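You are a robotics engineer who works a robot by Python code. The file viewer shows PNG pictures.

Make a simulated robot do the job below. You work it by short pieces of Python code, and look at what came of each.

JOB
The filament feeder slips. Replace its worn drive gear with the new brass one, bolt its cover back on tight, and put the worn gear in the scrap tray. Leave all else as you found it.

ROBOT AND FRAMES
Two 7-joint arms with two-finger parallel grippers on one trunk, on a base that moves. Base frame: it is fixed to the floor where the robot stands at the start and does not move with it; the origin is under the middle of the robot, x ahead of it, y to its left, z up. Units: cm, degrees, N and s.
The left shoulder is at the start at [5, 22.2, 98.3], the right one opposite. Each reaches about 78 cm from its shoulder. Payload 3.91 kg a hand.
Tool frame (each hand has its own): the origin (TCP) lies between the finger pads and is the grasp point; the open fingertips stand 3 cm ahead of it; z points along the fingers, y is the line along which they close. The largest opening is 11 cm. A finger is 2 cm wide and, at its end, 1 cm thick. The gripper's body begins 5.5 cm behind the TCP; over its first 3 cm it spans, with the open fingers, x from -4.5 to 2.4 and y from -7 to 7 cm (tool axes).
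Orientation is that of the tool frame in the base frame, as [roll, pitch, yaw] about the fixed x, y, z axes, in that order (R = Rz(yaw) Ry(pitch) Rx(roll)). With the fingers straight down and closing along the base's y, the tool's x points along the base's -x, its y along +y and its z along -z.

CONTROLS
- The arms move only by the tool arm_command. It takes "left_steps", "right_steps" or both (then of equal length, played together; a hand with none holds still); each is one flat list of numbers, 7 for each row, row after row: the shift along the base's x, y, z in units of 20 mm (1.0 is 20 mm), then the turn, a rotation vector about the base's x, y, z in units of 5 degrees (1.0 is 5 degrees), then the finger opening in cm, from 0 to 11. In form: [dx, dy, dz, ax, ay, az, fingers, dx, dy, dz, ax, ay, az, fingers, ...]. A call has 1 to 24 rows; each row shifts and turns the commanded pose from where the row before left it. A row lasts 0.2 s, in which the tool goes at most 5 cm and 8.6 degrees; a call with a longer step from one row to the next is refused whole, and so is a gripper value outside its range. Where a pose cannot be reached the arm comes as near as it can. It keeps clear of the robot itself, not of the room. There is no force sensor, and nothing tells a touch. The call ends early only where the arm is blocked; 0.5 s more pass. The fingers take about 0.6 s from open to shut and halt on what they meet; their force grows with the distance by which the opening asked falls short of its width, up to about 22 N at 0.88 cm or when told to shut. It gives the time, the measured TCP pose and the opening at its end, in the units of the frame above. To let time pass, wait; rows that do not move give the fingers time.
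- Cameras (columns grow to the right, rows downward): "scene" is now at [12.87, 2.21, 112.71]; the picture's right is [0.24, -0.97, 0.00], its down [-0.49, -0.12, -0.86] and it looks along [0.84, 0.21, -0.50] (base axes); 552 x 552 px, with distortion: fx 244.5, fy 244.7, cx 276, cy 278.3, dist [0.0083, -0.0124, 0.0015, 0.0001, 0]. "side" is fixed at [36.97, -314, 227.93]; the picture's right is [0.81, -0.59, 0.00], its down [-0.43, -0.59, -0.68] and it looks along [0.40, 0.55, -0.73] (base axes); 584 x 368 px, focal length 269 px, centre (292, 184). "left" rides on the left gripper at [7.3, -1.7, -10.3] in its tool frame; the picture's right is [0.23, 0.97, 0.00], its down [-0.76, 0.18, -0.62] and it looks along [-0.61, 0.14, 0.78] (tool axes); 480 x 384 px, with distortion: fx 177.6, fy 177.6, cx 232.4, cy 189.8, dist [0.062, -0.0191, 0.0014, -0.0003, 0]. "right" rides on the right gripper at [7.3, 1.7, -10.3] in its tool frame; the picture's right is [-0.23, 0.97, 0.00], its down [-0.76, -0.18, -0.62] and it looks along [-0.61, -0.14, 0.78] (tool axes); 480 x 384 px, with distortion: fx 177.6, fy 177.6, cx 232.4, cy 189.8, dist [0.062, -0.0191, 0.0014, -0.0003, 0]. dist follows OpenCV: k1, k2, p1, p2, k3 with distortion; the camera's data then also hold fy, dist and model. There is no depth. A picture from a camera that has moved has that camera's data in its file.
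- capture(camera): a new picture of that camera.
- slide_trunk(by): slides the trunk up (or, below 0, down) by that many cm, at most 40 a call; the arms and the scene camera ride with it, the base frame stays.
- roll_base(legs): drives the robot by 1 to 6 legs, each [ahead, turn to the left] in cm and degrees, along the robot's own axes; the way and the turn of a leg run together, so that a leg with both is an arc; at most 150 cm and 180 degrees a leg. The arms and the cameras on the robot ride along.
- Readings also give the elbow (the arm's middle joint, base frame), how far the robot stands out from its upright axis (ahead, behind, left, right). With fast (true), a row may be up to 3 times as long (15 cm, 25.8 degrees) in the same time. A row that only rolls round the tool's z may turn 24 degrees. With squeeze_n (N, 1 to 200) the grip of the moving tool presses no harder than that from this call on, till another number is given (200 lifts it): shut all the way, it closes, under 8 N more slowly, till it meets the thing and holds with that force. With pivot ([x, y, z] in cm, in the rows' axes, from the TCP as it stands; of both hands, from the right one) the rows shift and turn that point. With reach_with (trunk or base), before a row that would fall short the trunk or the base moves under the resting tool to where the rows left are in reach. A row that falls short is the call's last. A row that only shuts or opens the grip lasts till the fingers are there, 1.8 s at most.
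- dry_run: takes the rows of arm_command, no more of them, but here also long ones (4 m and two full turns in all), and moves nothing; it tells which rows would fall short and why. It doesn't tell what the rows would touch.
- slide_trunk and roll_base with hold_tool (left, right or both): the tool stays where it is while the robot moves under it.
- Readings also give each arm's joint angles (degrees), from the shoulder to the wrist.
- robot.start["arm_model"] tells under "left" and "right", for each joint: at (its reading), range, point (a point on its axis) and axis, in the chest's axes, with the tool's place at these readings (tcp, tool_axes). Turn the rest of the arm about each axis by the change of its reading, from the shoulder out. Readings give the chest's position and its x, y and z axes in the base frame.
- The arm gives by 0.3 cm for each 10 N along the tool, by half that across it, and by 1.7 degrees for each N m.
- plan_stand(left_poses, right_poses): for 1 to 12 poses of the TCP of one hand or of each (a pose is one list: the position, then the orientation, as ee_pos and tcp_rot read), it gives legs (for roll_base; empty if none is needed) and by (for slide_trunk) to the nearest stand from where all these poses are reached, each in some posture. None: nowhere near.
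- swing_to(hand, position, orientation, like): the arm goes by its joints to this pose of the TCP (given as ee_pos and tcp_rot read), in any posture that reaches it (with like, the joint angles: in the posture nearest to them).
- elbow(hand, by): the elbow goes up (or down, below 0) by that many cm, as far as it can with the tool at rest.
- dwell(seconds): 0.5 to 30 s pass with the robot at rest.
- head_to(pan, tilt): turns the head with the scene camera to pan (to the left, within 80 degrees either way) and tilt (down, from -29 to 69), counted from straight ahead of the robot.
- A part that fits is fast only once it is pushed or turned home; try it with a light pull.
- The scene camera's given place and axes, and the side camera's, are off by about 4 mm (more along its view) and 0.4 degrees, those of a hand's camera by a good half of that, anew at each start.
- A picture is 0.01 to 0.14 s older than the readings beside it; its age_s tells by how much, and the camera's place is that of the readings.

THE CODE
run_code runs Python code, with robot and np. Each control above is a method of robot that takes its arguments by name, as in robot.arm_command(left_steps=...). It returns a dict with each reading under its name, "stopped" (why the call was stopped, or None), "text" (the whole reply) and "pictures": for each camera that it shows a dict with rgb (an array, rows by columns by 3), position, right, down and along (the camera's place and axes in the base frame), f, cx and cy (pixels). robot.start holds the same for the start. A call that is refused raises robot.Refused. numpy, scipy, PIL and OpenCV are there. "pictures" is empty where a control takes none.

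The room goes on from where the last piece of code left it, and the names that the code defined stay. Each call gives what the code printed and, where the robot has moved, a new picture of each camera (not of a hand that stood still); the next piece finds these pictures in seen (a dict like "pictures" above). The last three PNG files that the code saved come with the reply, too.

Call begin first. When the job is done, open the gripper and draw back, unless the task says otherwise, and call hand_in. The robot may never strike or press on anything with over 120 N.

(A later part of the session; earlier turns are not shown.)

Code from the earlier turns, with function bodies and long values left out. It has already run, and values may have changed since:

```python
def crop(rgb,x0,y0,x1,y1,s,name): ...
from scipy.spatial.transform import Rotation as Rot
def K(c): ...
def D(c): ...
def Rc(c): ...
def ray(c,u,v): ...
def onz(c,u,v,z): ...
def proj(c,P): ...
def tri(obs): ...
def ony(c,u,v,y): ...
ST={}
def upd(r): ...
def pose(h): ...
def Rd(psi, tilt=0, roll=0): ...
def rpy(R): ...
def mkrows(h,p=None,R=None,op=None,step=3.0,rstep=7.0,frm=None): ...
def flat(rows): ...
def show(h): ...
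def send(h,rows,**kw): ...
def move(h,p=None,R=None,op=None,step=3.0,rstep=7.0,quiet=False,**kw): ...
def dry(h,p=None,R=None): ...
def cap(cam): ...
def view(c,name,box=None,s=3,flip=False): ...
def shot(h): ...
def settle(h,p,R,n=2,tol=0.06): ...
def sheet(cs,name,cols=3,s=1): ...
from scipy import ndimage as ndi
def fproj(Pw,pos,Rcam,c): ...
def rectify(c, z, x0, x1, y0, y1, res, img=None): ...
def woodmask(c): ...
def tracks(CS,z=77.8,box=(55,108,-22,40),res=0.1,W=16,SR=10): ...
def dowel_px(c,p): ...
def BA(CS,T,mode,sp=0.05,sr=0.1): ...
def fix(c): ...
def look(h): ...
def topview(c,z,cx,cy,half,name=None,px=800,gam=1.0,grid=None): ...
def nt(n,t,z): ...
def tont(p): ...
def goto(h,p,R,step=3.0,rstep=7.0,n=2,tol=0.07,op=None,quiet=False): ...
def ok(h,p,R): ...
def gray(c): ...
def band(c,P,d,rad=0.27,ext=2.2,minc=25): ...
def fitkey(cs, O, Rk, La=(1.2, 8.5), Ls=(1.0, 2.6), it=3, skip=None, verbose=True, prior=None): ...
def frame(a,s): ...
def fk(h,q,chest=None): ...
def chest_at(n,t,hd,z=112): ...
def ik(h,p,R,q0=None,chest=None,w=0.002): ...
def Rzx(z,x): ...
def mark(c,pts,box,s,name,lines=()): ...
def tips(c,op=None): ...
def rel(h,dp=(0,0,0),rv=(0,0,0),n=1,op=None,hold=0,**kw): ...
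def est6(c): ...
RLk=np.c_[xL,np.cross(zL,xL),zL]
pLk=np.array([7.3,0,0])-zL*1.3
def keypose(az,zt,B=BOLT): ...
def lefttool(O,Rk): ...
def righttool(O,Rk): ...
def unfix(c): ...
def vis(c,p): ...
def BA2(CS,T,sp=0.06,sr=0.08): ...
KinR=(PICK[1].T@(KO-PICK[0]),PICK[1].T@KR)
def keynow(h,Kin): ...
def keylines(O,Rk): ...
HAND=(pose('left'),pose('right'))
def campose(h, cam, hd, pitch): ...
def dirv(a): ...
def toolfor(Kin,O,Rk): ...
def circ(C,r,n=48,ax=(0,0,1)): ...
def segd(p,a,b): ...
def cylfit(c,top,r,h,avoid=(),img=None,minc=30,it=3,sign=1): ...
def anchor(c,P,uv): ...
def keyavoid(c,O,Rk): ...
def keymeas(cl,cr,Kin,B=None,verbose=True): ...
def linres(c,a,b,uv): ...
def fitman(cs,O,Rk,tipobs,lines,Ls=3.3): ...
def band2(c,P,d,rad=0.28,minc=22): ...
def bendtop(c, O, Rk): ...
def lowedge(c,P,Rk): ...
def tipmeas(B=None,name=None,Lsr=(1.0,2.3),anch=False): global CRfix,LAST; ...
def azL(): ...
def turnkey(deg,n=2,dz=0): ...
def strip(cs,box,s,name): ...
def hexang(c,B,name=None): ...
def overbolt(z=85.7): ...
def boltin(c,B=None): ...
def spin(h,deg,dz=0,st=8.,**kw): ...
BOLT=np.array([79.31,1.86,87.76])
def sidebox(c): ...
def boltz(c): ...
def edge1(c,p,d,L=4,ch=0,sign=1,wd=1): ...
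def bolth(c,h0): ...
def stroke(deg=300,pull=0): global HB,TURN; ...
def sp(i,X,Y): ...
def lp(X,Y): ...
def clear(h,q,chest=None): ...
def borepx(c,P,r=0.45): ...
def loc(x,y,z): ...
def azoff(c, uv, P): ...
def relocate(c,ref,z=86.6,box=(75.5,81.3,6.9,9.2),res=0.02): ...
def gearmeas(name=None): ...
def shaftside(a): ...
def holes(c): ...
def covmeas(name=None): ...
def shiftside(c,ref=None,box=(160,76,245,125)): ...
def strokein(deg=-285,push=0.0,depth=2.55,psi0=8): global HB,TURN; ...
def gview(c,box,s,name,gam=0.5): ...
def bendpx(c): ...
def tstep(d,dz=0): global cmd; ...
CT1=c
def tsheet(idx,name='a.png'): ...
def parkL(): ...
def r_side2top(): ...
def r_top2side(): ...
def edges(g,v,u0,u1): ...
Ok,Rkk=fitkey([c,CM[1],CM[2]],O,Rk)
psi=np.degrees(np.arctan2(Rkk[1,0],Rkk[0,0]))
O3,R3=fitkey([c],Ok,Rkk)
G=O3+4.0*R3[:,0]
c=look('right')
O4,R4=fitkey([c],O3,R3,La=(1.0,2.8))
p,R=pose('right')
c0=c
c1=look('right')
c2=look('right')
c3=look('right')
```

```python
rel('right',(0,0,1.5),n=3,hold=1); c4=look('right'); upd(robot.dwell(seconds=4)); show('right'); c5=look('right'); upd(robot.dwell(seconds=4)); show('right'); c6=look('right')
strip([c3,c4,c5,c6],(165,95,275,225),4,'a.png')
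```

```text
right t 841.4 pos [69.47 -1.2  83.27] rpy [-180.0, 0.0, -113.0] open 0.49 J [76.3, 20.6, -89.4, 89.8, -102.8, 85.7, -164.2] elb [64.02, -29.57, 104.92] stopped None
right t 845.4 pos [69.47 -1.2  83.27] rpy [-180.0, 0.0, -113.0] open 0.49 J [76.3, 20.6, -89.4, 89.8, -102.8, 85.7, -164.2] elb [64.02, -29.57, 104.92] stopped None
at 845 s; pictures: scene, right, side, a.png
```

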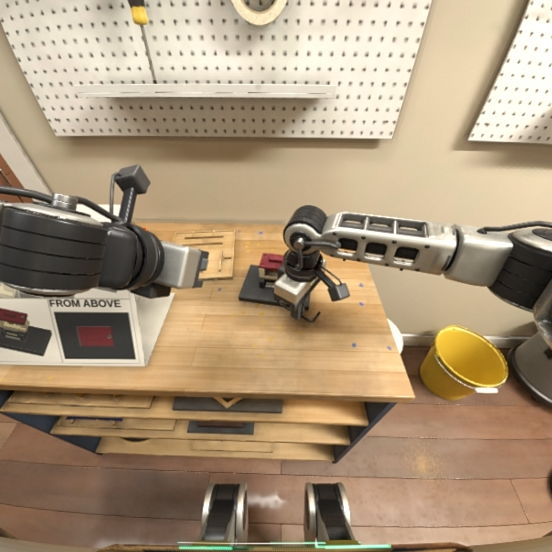

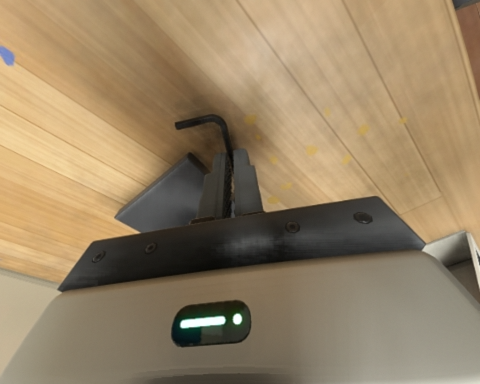

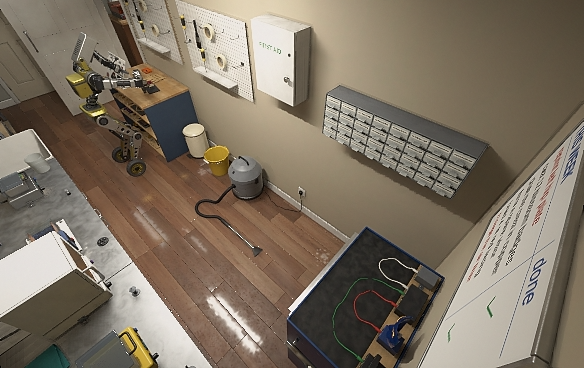

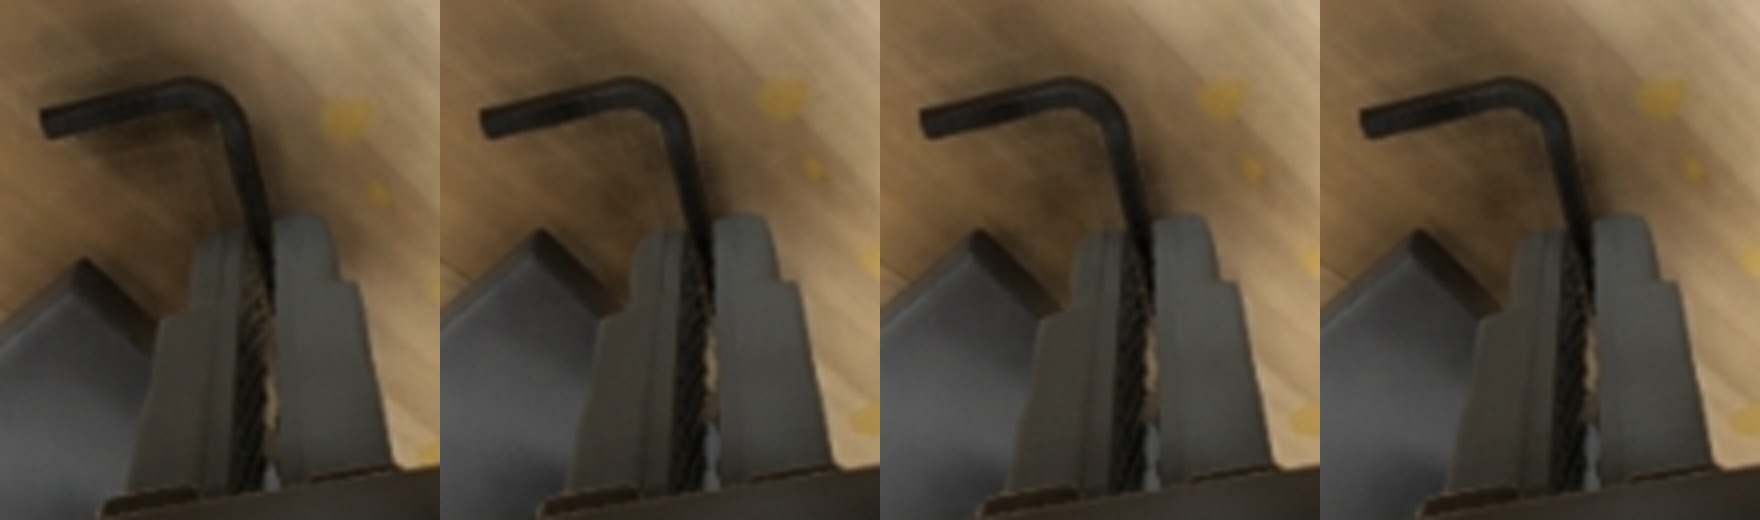

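```python
KinR_old=KinR
p,R=pose('right')
Og=p+R@np.array([3.95,0,2.75]); Rg=R@np.array([[-1,0,0],[0,-1,0],[0,0,1.]])
Og,Rg=fitkey([c6],Og,Rg,La=(1.0,2.8)); KinR=(R.T@(Og-p),R.T@Rg); print(KinR)
KL0=(np.array([4.63,0,7.02]),frame([-0.66,0,-0.76],[-0.76,0,0.66])); print(KL0, pLk, RLk)
OH=HAND[0][0]+HAND[0][1]@KL0[0]; RH=HAND[0][1]@KL0[1]; print(OH,RH)
qL=np.array(ST['left_joint angles'],float)
from scipy.spatial.transform import Slerp
def ikpath(h,way,q):
    p0,R0,_=fk(h,q)
    for p1,R1 in way:
        sl=Slerp([0,1],Rot.from_matrix([R0,R1]))
        for t in np.linspace(0,1,8)[1:]: q,er=ik(h,p0+(p1-p0)*t,sl(t).as_matrix(),q)
        p0,R0=p1,R1
    return q,er
qL2,er=ikpath('left',[(nt(66,-10,101),Rd(-30)),(nt(67,-11,102),Rd(-110,-10))],qL); print(qL2.round(0),er)
qR=np.array(ST['right_joint angles'],float)
for roll in (-30,-20,-10,0,10,20,30):
    Rk=Rot.from_rotvec(np.radians(roll)*RH[:,0]).as_matrix()@RH
    pl,Rl=toolfor(KL0,OH,Rk); pr,Rr=toolfor(KinR,OH,Rk)
    q1,e1=ikpath('left',[(pl,Rl)],qL2); q2,e2=ikpath('right',[(pr,Rr)],qR)
    print(roll,'L',q1.round(0),round(e1,2),Rl[:,2].round(2),clear('left',q1),'R',q2.round(0),round(e2,2),Rr[:,2].round(2))
```

```text
n [(14, 7)] rms 0.08 width 0.468 O [67.89 -4.7  80.57] a [0.41 0.91 0.01] s [ 0.91 -0.41  0.11]
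(array([3.84, 0.09, 2.7 ]), array([[-1.  ,  0.02, -0.  ],
       [-0.02, -0.99, -0.11],
       [-0.01, -0.11,  0.99]]))
(array([4.63, 0.  , 7.02]), array([[-0.66, -0.76,  0.  ],
       [ 0.  ,  0.  ,  1.  ],
       [-0.76,  0.66,  0.  ]])) [ 8.3  -0.84  0.  ] [[-0.64  0.   -0.77]
 [-0.77  0.    0.64]
 [ 0.    1.    0.  ]]
[62.47 -7.86 91.59] [[ 0.56  0.8  -0.22]
 [ 0.72 -0.34  0.6 ]
 [ 0.4  -0.5  -0.77]]
[109.   8. -97.  85. 102. -94. -47.] 0.0001813194242086161
-30 L [ 73.  37. -87. 100. 138. -36.   6.] 0.0 [ 0.1  -0.94 -0.34] [np.float64(17.9), np.float64(8.7), np.float64(12.0)] R [  78.   47.  -74.  126. -100.   76. -144.] 0.0 [ 0.11  0.41 -0.9 ]
-20 L [ 80.  37. -93. 102. 133. -34.  22.] 0.0 [ 0.12 -0.89 -0.44] [np.float64(18.7), np.float64(10.2), np.float64(13.3)] R [  74.   50.  -71.  121.  -89.   71. -156.] 0.0 [-0.03  0.5  -0.86]
-10 L [ 88.  35. -98. 103. 128. -34.  38.] 0.0 [ 0.12 -0.83 -0.54] [np.float64(19.4), np.float64(11.7), np.float64(14.8)] R [  70.   51.  -68.  115.  -79.   69. -167.] 0.0 [-0.17  0.58 -0.8 ]
0 L [  94.   32. -102.  103.  125.  -37.   52.] 0.0 [ 0.1  -0.77 -0.63] [np.float64(20.1), np.float64(12.9), np.float64(16.4)] R [  39.   30.  -26.  109.  -90.  100. -172.] 0.14 [-0.31  0.63 -0.71]
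10 L [  98.   29. -105.  101.  125.  -41.   64.] 0.0 [ 0.06 -0.7  -0.71] [np.float64(20.6), np.float64(14.2), np.float64(18.2)] R [  35.   20.  -15.  103.  -90.  110. -172.] 1.39 [-0.44  0.67 -0.6 ]
20 L [ 102.   25. -107.   98.  126.  -46.   73.] 0.0 [ 0.02 -0.62 -0.78] [np.float64(21.1), np.float64(15.4), np.float64(20.0)] R [  34.   14.  -10.   97.  -87.  115. -172.] 2.34 [-0.56  0.69 -0.47]
30 L [ 104.   20. -108.   93.  128.  -52.   80.] 0.0 [-0.04 -0.54 -0.84] [np.float64(21.5), np.float64(16.6), np.float64(21.9)] R [  33.   13.   -9.   91.  -80.  115. -172.] 3.2 [-0.65  0.68 -0.32]
at 845 s; pictures: none, as the robot has not moved
```

```python
KinR=(np.array([3.9,0.0,2.72]),np.array([[-1,0,0],[0,-1,0],[0,0,1.]]))
for roll in (-22,-14):
  for dn,dt,dz in ((0,-6,0),(-4,-4,0),(-4,-8,0),(-4,-8,4),(-7,-6,2)):
    Rk=Rot.from_rotvec(np.radians(roll)*RH[:,0]).as_matrix()@RH; o=OH+nt(dn,dt,dz)-nt(0,0,0)
    pl,Rl=toolfor(KL0,o,Rk); pr,Rr=toolfor(KinR,o,Rk)
    q1,e1=ikpath('left',[(pl,Rl)],qL2); q2,e2=ikpath('right',[(pr,Rr)],qR)
    q3,e3=ikpath('left',[(pl-4*Rl[:,2],Rl)],q1)
    print(roll,dn,dt,dz,tont(pl).round(0),'L',q1.round(0),round(e1,2),np.array(clear('left',q1)),np.array(clear('left',q3)),'R',q2.round(0),round(e2,2))
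```

```text
-22 0 -6 0 [ 65. -20.  95.] L [ 80.  27. -94.  97. 129. -29.  26.] 0.0 [16.2 11.5 18.8] [17.8 11.  15.4] R [  77.   60.  -73.  127.  -92.   72. -155.] 0.0
-22 -4 -4 0 [ 61. -18.  95.] L [ 83.  33. -98. 109. 126. -23.  30.] 0.0 [18.  13.1 18. ] [19.9 12.8 15.2] R [  77.   59.  -73.  136.  -96.   73. -146.] 0.0
-22 -4 -8 0 [ 61. -22.  95.] L [  85.   25. -100.  105.  124.  -20.   35.] 0.0 [16.7 13.7 21.7] [18.2 13.6 18.6] R [  76.   69.  -73.  136.  -91.   71. -155.] 0.0
-22 -4 -8 4 [ 61. -22.  99.] L [ 91.  25. -99. 107. 126. -21.  39.] 0.0 [18.1 15.2 22.5] [19.6 15.2 19.6] R [  81.   68.  -68.  135.  -84.   76. -154.] 0.0
-22 -7 -6 2 [ 58. -20.  97.] L [  92.   30. -105.  115.  123.  -15.   40.] 0.0 [19.  15.9 21.5] [20.7 15.9 18.9] R [  79.   66.  -70.  142.  -90.   74. -145.] 0.0
-14 0 -6 0 [ 65. -21.  95.] L [ 86.  25. -98.  98. 126. -29.  39.] 0.0 [17.1 12.7 19.8] [18.6 12.4 16.8] R [  74.   61.  -71.  122.  -83.   70. -165.] 0.0
-14 -4 -4 0 [ 61. -19.  95.] L [  90.   31. -103.  110.  123.  -23.   44.] 0.0 [18.9 14.3 19.3] [20.7 14.2 16.7] R [  74.   62.  -71.  131.  -87.   69. -156.] 0.0
-14 -4 -8 0 [ 61. -23.  95.] L [  92.   23. -105.  106.  122.  -19.   49.] 0.0 [17.9 15.1 22.9] [19.4 15.  20.1] R [  73.   70.  -71.  131.  -81.   68. -165.] 0.0
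-14 -4 -8 4 [ 61. -23.  99.] L [  97.   23. -103.  107.  124.  -22.   51.] 0.0 [19.4 16.7 23.7] [20.8 16.7 21.2] R [  78.   69.  -67.  130.  -76.   73. -163.] 0.0
-14 -7 -6 2 [ 58. -21.  97.] L [ 100.   27. -110.  115.  122.  -14.   54.] 0.0 [20.6 17.4 22.8] [22.1 17.4 20.5] R [  76.   69.  -69.  138.  -81.   69. -156.] 0.0
at 845 s; pictures: none, as the robot has not moved
```

```python
RkH=Rot.from_rotvec(np.radians(-18)*RH[:,0]).as_matrix()@RH; OHn=OH+nt(-2,-5,1)-nt(0,0,0)
plH,RlH=toolfor(KL0,OHn,RkH); prH,RrH=toolfor(KinR,OHn,RkH); print(tont(plH),tont(prH))
p,R=pose('right'); goto('right',[p[0]-1,p[1]-2,93],R,n=0,step=2)
pw=prH-RrH[:,2]*6+nt(0,-7,0)-nt(0,0,0); print(tont(pw),ok('right',pw,RrH)); goto('right',pw,RrH,n=0,step=2.5,rstep=5)
assert ST['right_opening']>0.35 and not ST['stopped']
for p_,R_ in [(nt(64,-8,101),Rd(-30)),(nt(65,-10,102),Rd(-110,-10))]:
    assert ok('left',p_,R_); goto('left',p_,R_,n=0,op=2.2); print(clear('left',ST['left_joint angles'])); assert not ST['stopped']
```

```text
[ 62.66 -19.46  96.22] [ 60.01 -24.07  96.57]
right t 846.8 pos [68.4  -3.02 92.96] rpy [-180.0, 0.1, -113.0] open 0.49 J [85.0, 24.9, -83.3, 98.1, -93.9, 95.1, -161.1] elb [64.53, -31.4, 109.64] stopped None
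   nt [ 66.42 -16.6   92.96] elbow nt [ 56.97 -43.63 109.64] err [-0.07  0.18 -0.04]
[ 59.25 -33.77 101.87] True
right t 849.2 pos [ 64.65 -21.58 102.18] rpy [164.7, 23.5, -127.7] open 0.49 J [67.0, 76.7, -48.4, 125.7, -71.2, 83.1, -173.0] elb [49.07, -53.43, 109.55] stopped None
   nt [ 59.05 -34.04 102.18] elbow nt [ 37.43 -62.14 109.55] err [-0.14 -0.3   0.31]
left t 854.2 pos [ 64.29   4.73 101.18] rpy [-180.0, 0.0, 150.3] open 2.19 J [110.5, 18.6, -98.5, 96.9, 109.1, -86.1, 33.4] elb [49.82, 29.46, 121.74] stopped None
   nt [ 63.94  -8.18 101.18] elbow nt [ 54.69  18.94 121.74] err [-0.02 -0.19  0.18]
[np.float64(24.3), np.float64(22.4), np.float64(24.6)]
left t 857.0 pos [ 65.93   3.33 102.02] rpy [-180.0, -9.8, 69.5] open 2.19 J [108.2, 11.0, -94.3, 91.6, 101.1, -96.0, -44.0] elb [51.35, 25.87, 120.63] stopped None
   nt [ 65.27  -9.88 102.02] elbow nt [ 55.48  15.11 120.63] err [0.24 0.17 0.02]
[np.float64(22.9), np.float64(22.4), np.float64(26.8)]
at 857 s; pictures: scene, right, left, side
```

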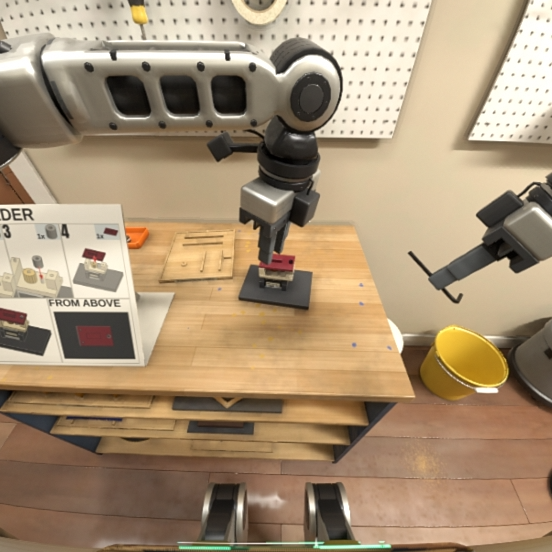

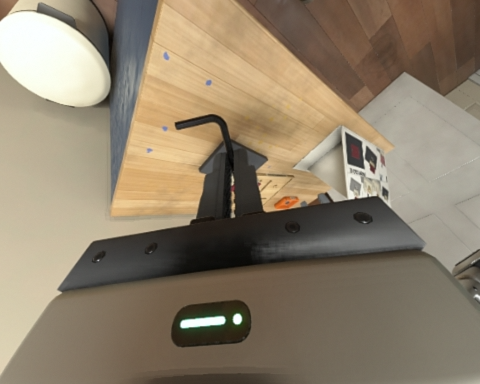

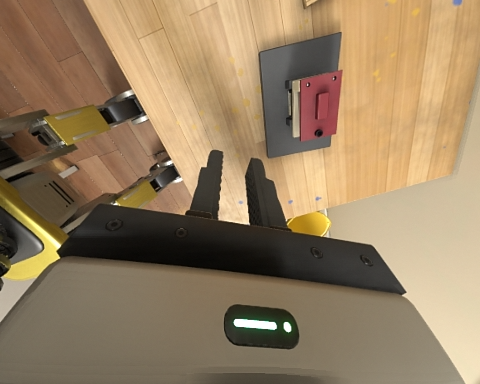

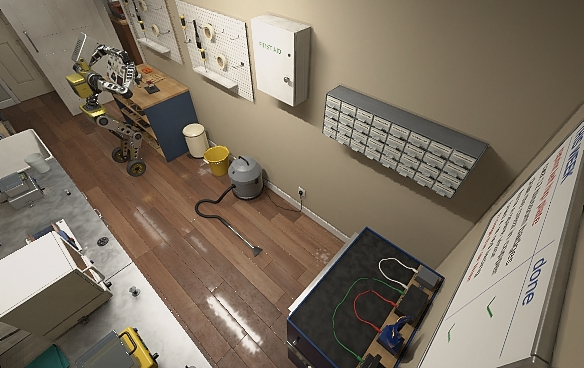

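```python
pp=plH-4*RlH[:,2]; assert ok('left',pp,RlH); goto('left',pp,RlH,n=0,op=2.2); print(clear('left',ST['left_joint angles'])); assert not ST['stopped']
assert ok('right',prH,RrH); goto('right',prH,RrH,n=1,step=2); assert ST['right_opening']>0.35
upd(robot.dwell(seconds=0.5))
cl=look('left'); cr=look('right'); O,Rk=keynow('right',KinR)
mark(cl,[O,O+9.1*Rk[:,0],O+3.3*Rk[:,1]],(170,50,330,220),5,'a.png',lines=[(O,O+9.1*Rk[:,0]),(O,O+3.3*Rk[:,1])])
sc=cap('scene'); u,v=proj(sc,O+5*Rk[:,0]); view(sc,'b.png',(u-80,v-80,u+80,v+80),5)
```

```text
left t 861.1 pos [64.57 -3.05 98.11] rpy [-117.6, 4.7, -175.1] open 2.19 J [83.5, 36.1, -91.1, 107.6, 124.5, -33.4, 37.3] elb [45.48, 37.1, 108.53] stopped None
   nt [ 62.67 -15.86  98.11] elbow nt [ 51.96  27.29 108.53] err [-0.25  0.01  0.05]
[np.float64(19.0), np.float64(12.8), np.float64(16.2)]
right t 863.6 pos [ 63.73 -11.78  96.49] rpy [165.0, 23.7, -128.1] open 0.49 J [63.7, 57.9, -55.9, 128.7, -90.8, 79.5, -155.7] elb [55.91, -47.59, 104.68] stopped None
   nt [ 60.1  -24.25  96.49] elbow nt [ 45.3  -57.78 104.68] err [ 0.12 -0.16 -0.08]
at 864 s; pictures: scene, right, left, side, a.png, b.png
```

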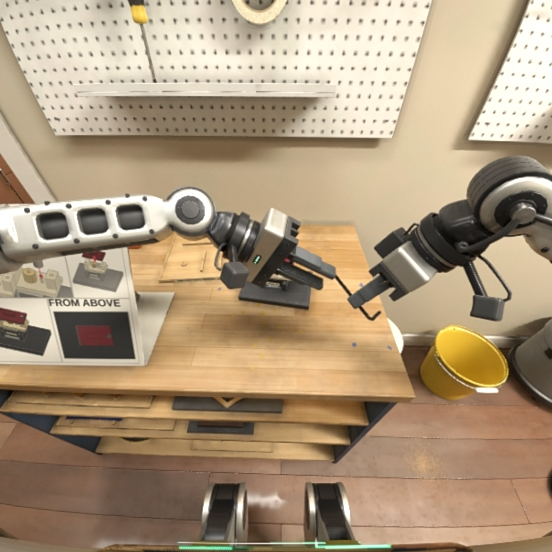

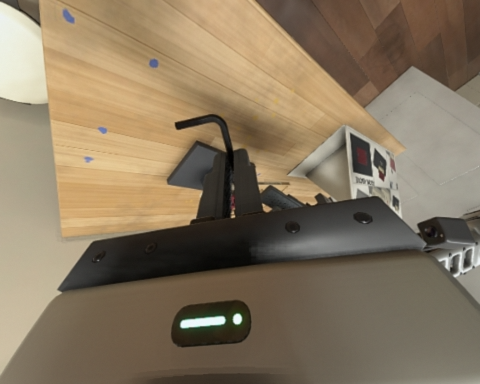

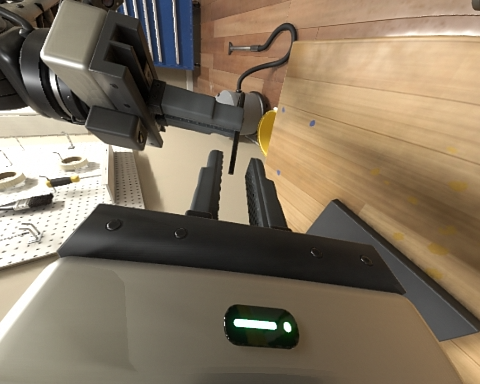

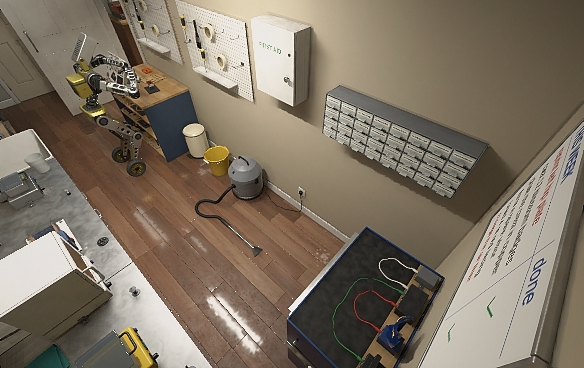

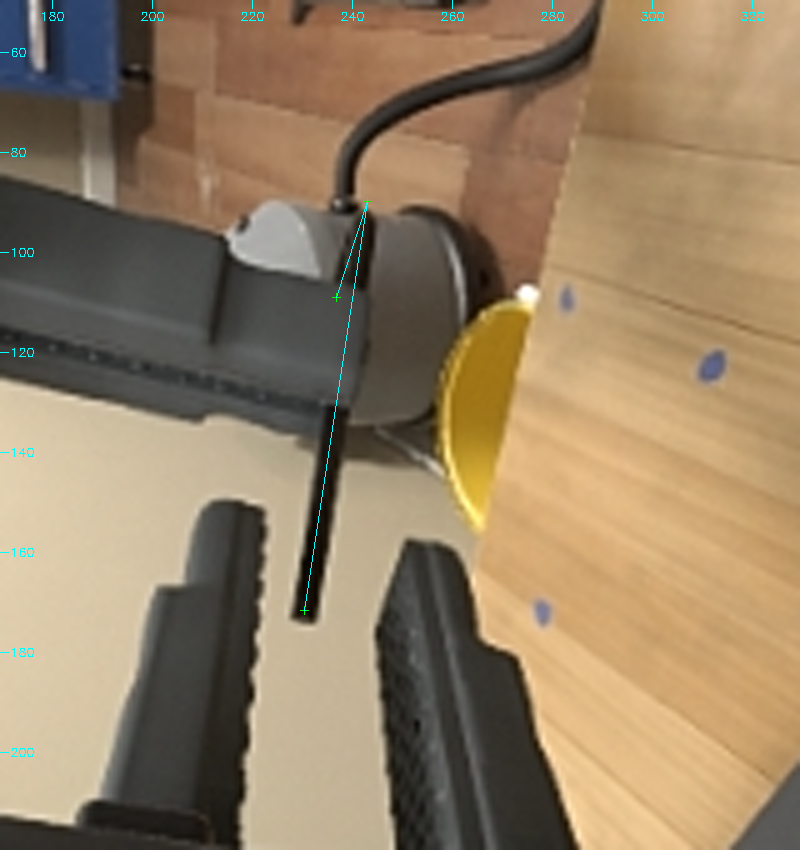

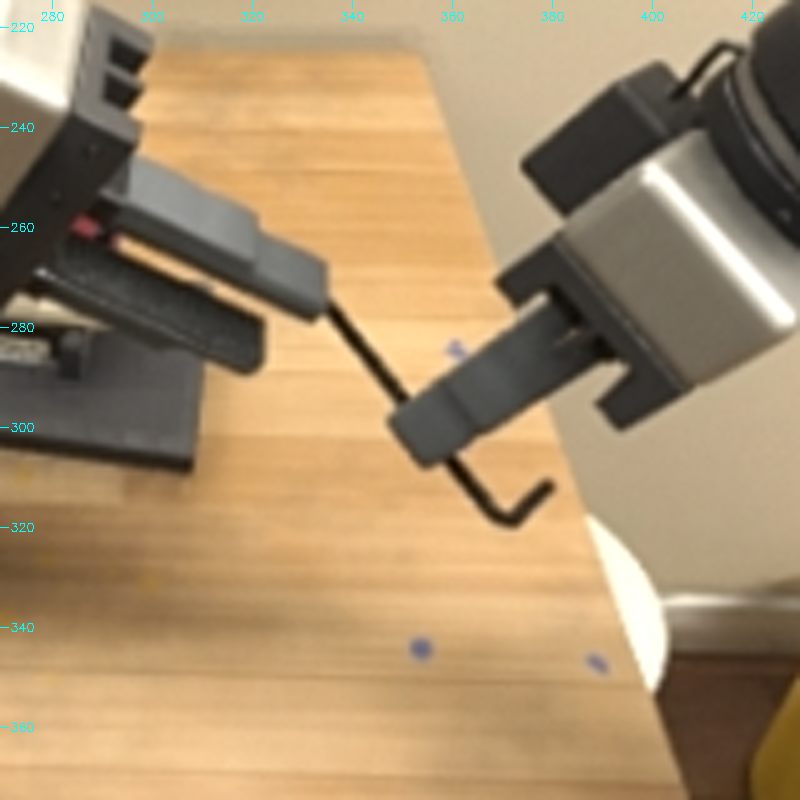

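```python
O,Rk=keynow('right',KinR)
pl,Rl=toolfor(KL0,O+0.15*Rk[:,0],Rk)
goto('left',pl-1.5*Rl[:,2],Rl,n=0,step=1.5,op=2.0); goto('left',pl,Rl,n=1,step=0.8); upd(robot.dwell(seconds=0.5))
cl=look('left'); cr=look('right'); O,Rk=keynow('right',KinR); p,R=pose('left'); print(R.T@(O-p),R.T@Rk)
mark(cl,[O,O+9.1*Rk[:,0],O+3.3*Rk[:,1]],(180,70,300,225),5,'a.png',lines=[(O,O+9.1*Rk[:,0]),(O,O+3.3*Rk[:,1])])
sc=cap('scene'); u,v=proj(sc,O+5*Rk[:,0]); view(sc,'b.png',(u-50,v-50,u+50,v+50),8)
```

```text
left t 865.0 pos [65.47 -5.44 96.7 ] rpy [-117.3, 4.7, -175.1] open 2.03 J [81.5, 31.2, -92.3, 103.9, 122.5, -31.2, 37.2] elb [47.35, 35.17, 108.43] stopped None
   nt [ 63.07 -18.38  96.7 ] elbow nt [ 53.41  25.02 108.43] err [ 0.16 -0.13 -0.16]
left t 866.1 pos [65.39 -6.67 96.24] rpy [-117.3, 4.7, -175.0] open 2.03 J [81.5, 29.1, -93.3, 103.2, 121.1, -29.6, 38.7] elb [48.05, 34.17, 108.15] stopped None
   nt [ 62.75 -19.57  96.24] elbow nt [ 53.9   23.9  108.15] err [-0.09 -0.04  0.07]
[4.86 0.09 7.06] [[-0.66 -0.75 -0.  ]
 [-0.01  0.    1.  ]
 [-0.75  0.66 -0.  ]]
at 867 s; pictures: scene, left, side, a.png, b.png
```

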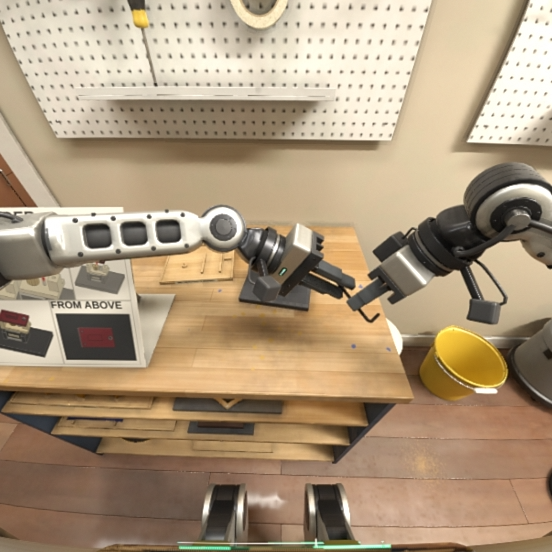

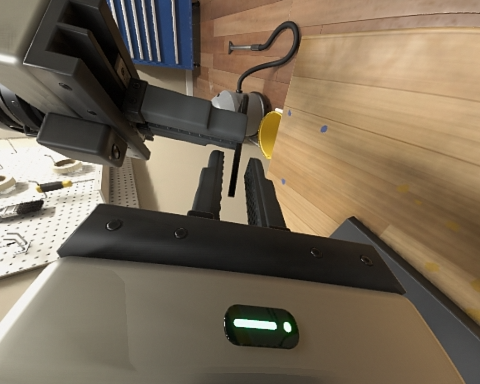

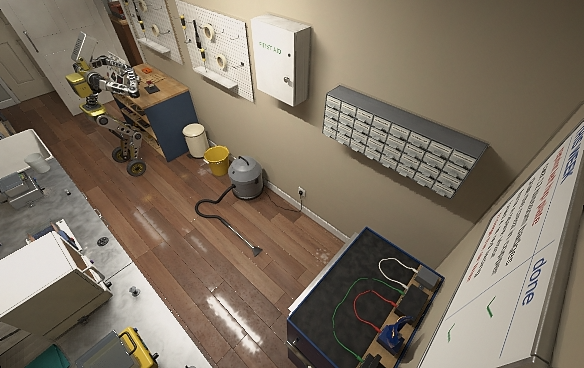

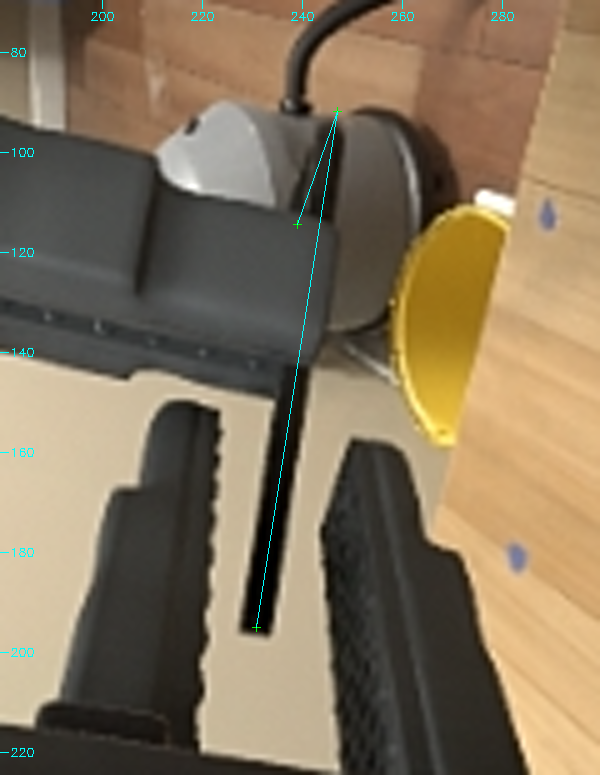

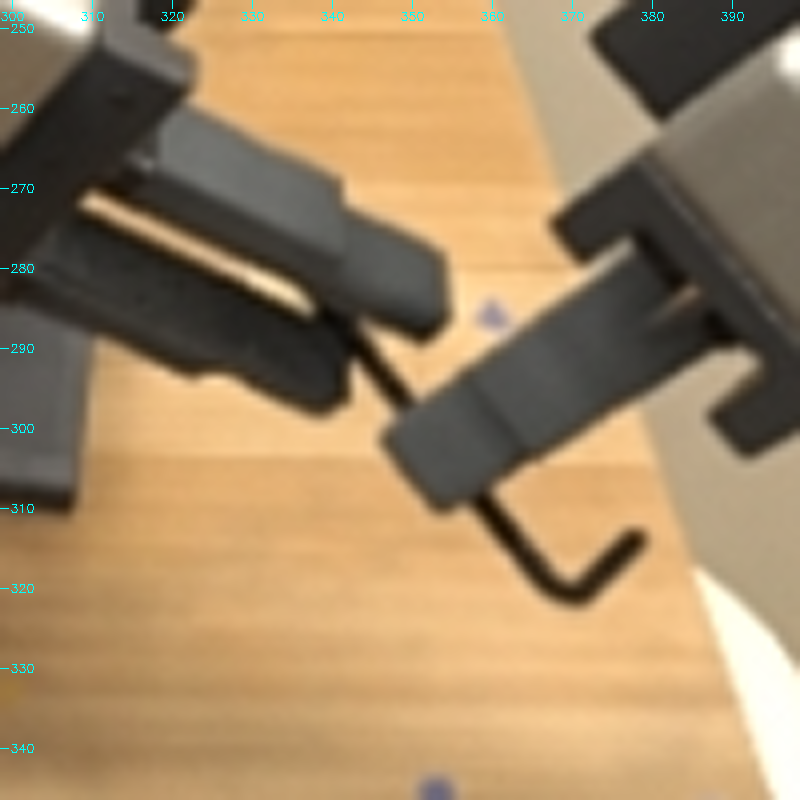

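```python
p,R=pose('left'); rel('left',R[:,2]*0.25,n=1,hold=2)
rel('left',op=0,hold=3); show('left'); show('right')
cl=look('left'); cr=look('right')
view(cl,'a.png',(190,70,300,225),5); sc=cap('scene'); view(sc,'b.png',(u-50,v-50,u+50,v+50),8)
```

```text
left t 868.5 pos [65.5  -6.95 96.17] rpy [-117.3, 4.7, -175.1] open 0.41 J [81.4, 28.5, -93.5, 102.9, 120.8, -29.3, 38.8] elb [48.05, 34.16, 107.94] stopped None
right t 868.5 pos [ 63.71 -11.76  96.48] rpy [165.0, 23.7, -128.1] open 0.49 J [62.9, 58.0, -56.4, 128.8, -91.7, 78.7, -155.9] elb [55.95, -47.44, 105.18] stopped None
at 869 s; pictures: scene, left, side, a.png, b.png
```

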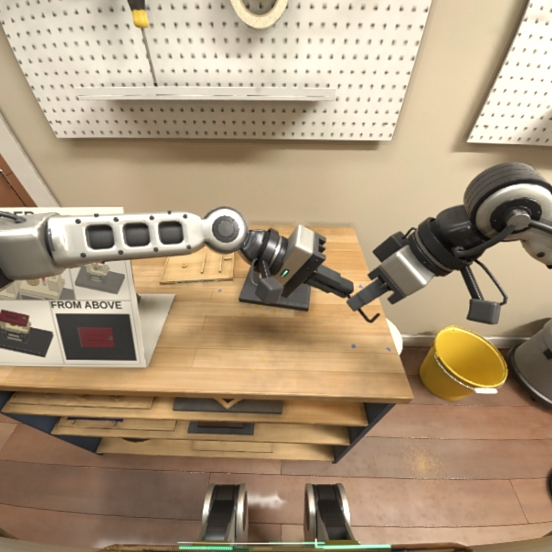

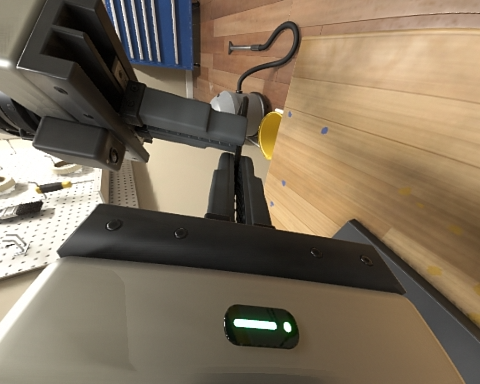

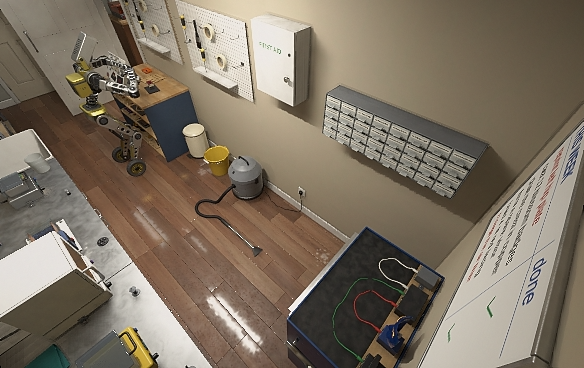

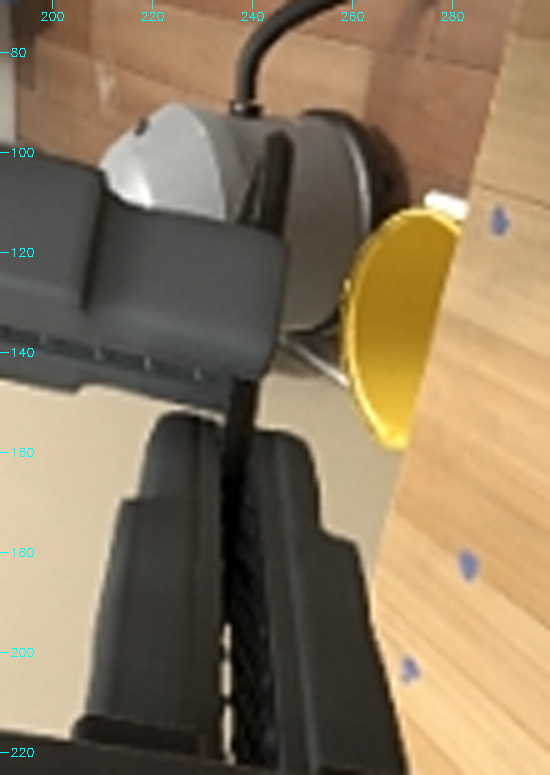

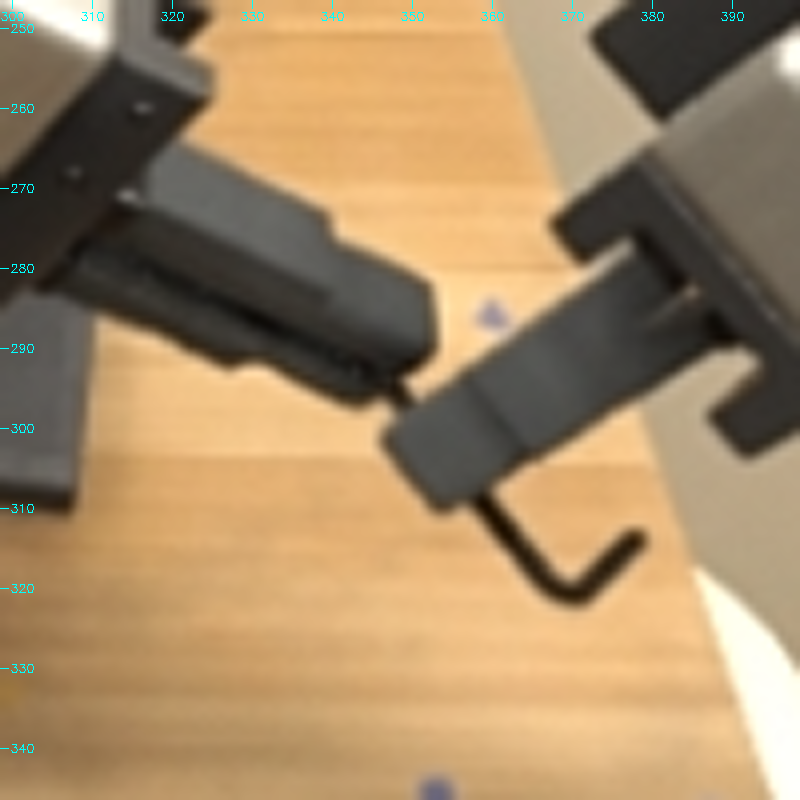

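```python
O,Rk=keynow('right',KinR); p,R=pose('left'); KinL=(R.T@(O-p),R.T@Rk); print(KinL)
HAND2=(pose('left'),pose('right'),np.array(ST['left_joint angles']),np.array(ST['right_joint angles']))
rel('right',op=1.6,hold=2); p,R=pose('right'); rel('right',-R[:,2]*5,n=4,hold=1); show('right'); show('left')
cl=look('left'); cr=look('right'); sc=cap('scene')
O,Rk=keynow('left',KinL)
O5,R5=fitkey([cl,cr],O,Rk,La=(1.0,4.6)); p,R=pose('left'); print(R.T@(O5-p),R.T@R5)
mark(cl,[O5,O5+3.3*R5[:,1]],(220,85,265,170),9,'a.png'); 
```

```text
(array([4.71, 0.17, 6.84]), array([[-0.66, -0.76, -0.  ],
       [-0.  , -0.  ,  1.  ],
       [-0.76,  0.66, -0.  ]]))
right t 870.8 pos [ 63.74 -14.13 101.06] rpy [165.0, 23.7, -128.1] open 1.61 J [67.4, 61.5, -51.2, 128.7, -82.7, 83.5, -157.3] elb [55.34, -48.9, 107.38] stopped None
left t 870.8 pos [65.5  -6.95 96.15] rpy [-117.5, 4.6, -175.1] open 0.41 J [81.4, 28.5, -93.5, 102.9, 120.8, -29.3, 38.8] elb [48.05, 34.16, 107.94] stopped None
n [(10, 2), (13, 7)] rms 0.11 width 0.539 O [ 61.7  -13.21  92.55] a [0.56 0.72 0.41] s [ 0.82 -0.45 -0.34]
[4.6  0.14 6.74] [[-0.65 -0.75  0.08]
 [-0.02  0.12  0.99]
 [-0.76  0.65 -0.09]]
at 871 s; pictures: scene, right, side, a.png
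```

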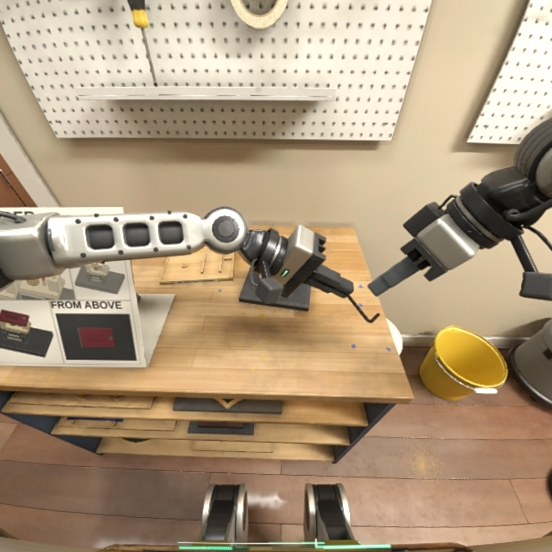

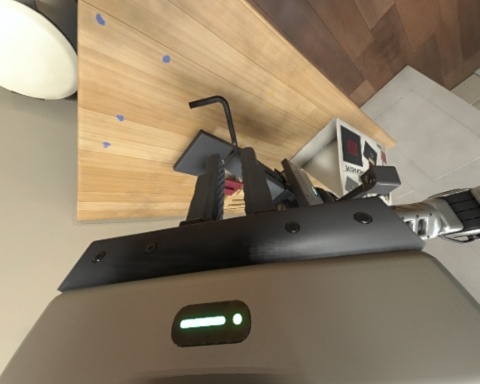

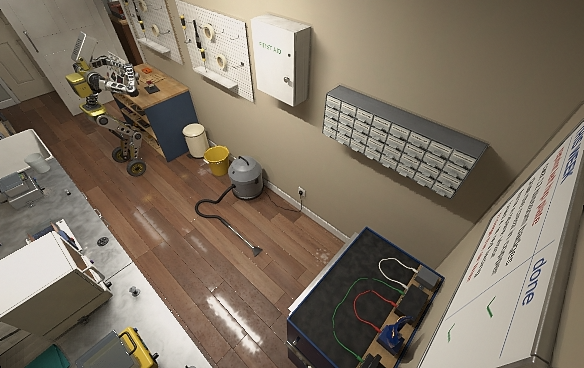

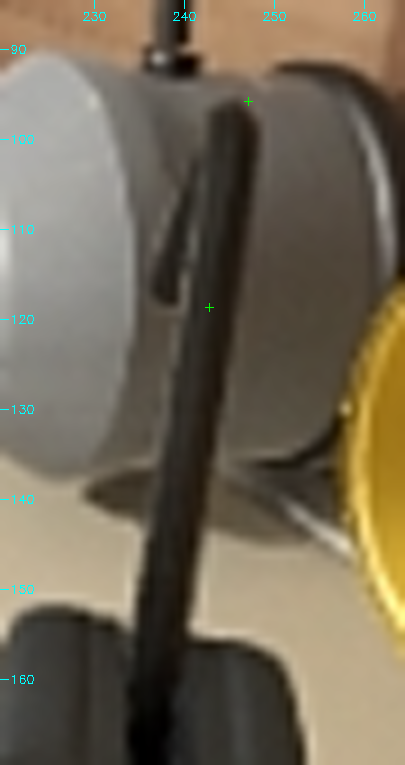

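```python
KinL=(np.array([4.62,0.0,6.85]),frame([-0.655,0,-0.756],[-0.756,0,0.655])); TIPPX=np.array([238.4,116.3])
def held(h): 
    assert 0.3<ST[h+'_opening']<0.62, 'key lost: opening %s'%ST[h+'_opening']
    assert not ST['stopped']
p,R=pose('right'); goto('right',p+nt(0,-4,2)-nt(0,0,0),R,n=0,quiet=True)
p,R=pose('left'); goto('left',p-4*R[:,2]+[0,0,2],R,n=0); held('left')
for p_,R_ in [(nt(65,-10,103),Rd(-110,-10)),(nt(64,-8,103),Rd(-30))]:
    assert ok('left',p_,R_); goto('left',p_,R_,n=0); print(clear('left',ST['left_joint angles'])); held('left')
parkL(); held('left')
goto('right',nt(62,-25,101),Rd(45),n=0); spin('right',-210); show('right')
```

```text
left t 872.5 pos [65.05 -3.54 99.77] rpy [-117.5, 4.6, -175.1] open 0.41 J [83.8, 34.8, -89.4, 106.4, 123.8, -34.8, 39.1] elb [46.47, 36.68, 109.58] stopped None
   nt [ 63.04 -16.44  99.77] elbow nt [ 52.85  26.68 109.58] err [-0.02 -0.14 -0.21]
left t 876.8 pos [ 65.69   3.3  103.27] rpy [-180.0, -9.9, 70.3] open 0.41 J [108.8, 11.1, -93.4, 91.5, 101.6, -97.1, -43.6] elb [51.65, 26.18, 121.34] stopped None
   nt [ 65.03  -9.86 103.27] elbow nt [ 55.83  15.36 121.34] err [0.   0.14 0.27]
[np.float64(23.4), np.float64(23.1), np.float64(27.1)]
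left t 879.6 pos [ 64.31   5.01 102.9 ] rpy [179.9, 0.0, 149.7] open 0.41 J [109.6, 19.2, -95.5, 96.3, 108.4, -89.0, 32.7] elb [49.53, 29.71, 121.77] stopped None
   nt [ 64.02  -7.91 102.9 ] elbow nt [ 54.46  19.24 121.77] err [-0.    0.09 -0.1 ]
[np.float64(24.6), np.float64(23.1), np.float64(24.6)]
left t 884.6 pos [61.11 15.   99.34] rpy [179.4, -49.2, -4.4] open 0.41 J [123.6, 50.3, -126.2, 143.9, 40.9, -59.3, -86.2] elb [37.01, 41.07, 122.08] stopped None
   nt [62.87  2.52 99.34] elbow nt [ 44.46  32.87 122.08] err [-0.29  0.13  0.05]
right t 886.0 pos [ 65.78 -12.12 100.77] rpy [-180.0, 0.1, -135.3] open 1.61 J [85.5, 41.0, -70.9, 114.3, -86.4, 106.1, -138.4] elb [62.01, -39.72, 111.6] stopped None
   nt [ 62.04 -24.99 100.77] elbow nt [ 52.85 -51.29 111.6 ] err [ 0.04  0.02 -0.23]
right t 892.2 pos [ 65.77 -12.06 100.99] rpy [-179.8, 0.4, 14.9] open 1.61 J [98.6, 42.8, -86.5, 114.1, -79.9, 95.8, 70.3] elb [61.4, -40.58, 116.77] stopped None
at 892 s; pictures: scene, right, left, side
```

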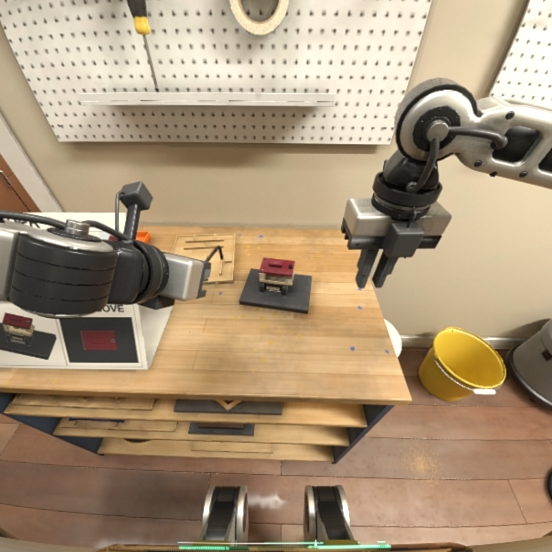

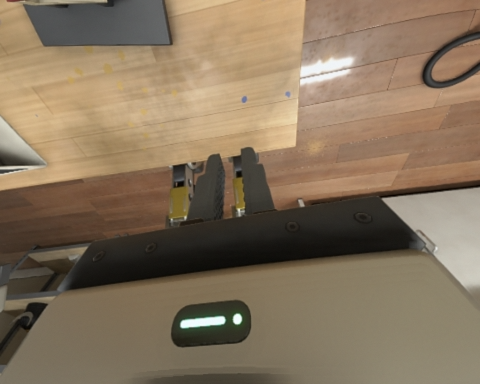

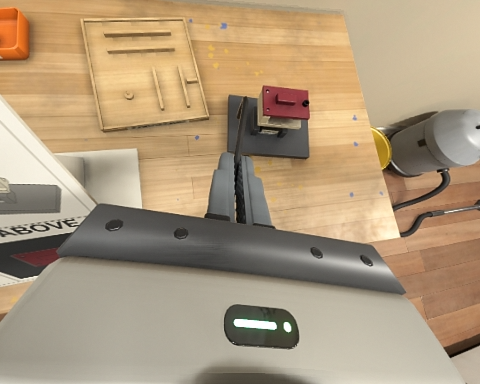

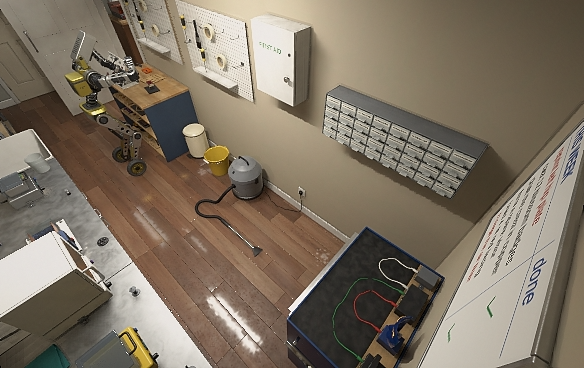

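```python
BOLT0=BOLT.copy(); BOLT=np.array([78.35,2.17,87.76])
def overbolt(z=85.7):
    held('left')
    xy=BOLT[:2]+[-6.91,-0.16]
    goto('right',[*xy,95],Rd(-165),n=0,op=11,quiet=True)
    goto('right',[*xy,z],Rd(-165),n=0,step=1.5); upd(robot.dwell(seconds=0.5)); return look('right')
def coverhead(c,B):
    # heading of the cover's front and right edges from a rectified view
    res=0.02; im,_=rectify(c,87.1,B[0]-4,B[0]+3,B[1]-2,B[1]+8,res); f=im.astype(float); red=ndi.gaussian_filter((f[...,0]-f[...,1])/(f[...,0]+f[...,1]+10),1)
    ys=np.arange(120,360,6); xs=[]
    for j in ys:
        d=-np.gradient(red[260:345,j]); xs.append(260+np.argmax(d))
    k=np.polyfit(ys,xs,1); r=np.abs(np.polyval(k,ys)-xs)<2.5; k=np.polyfit(ys[r],np.array(xs)[r],1)
    return -np.degrees(np.arctan(k[0]))
c=overbolt(); CT3=c; h=hexang(c,BOLT,'a.png'); print(h, 'cover',coverhead(c,BOLT),'before',coverhead(CT1,BOLT0))
```

```text
right t 895.4 pos [71.44  2.11 85.96] rpy [179.8, -0.3, 15.0] open 10.99 J [84.6, 13.7, -96.1, 80.6, -94.4, 81.9, 65.6] elb [64.65, -25.76, 109.16] stopped None
   nt [ 70.43 -12.18  85.96] elbow nt [ 58.22 -38.13 109.16] err [0.   0.1  0.26]
(np.float64(35.77314763585697), np.float64(2.320906024043117), array([78.44,  2.23])) cover 2.936566902484347 before 8.089589902182272
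at 896 s; pictures: scene, right, side, a.png
```

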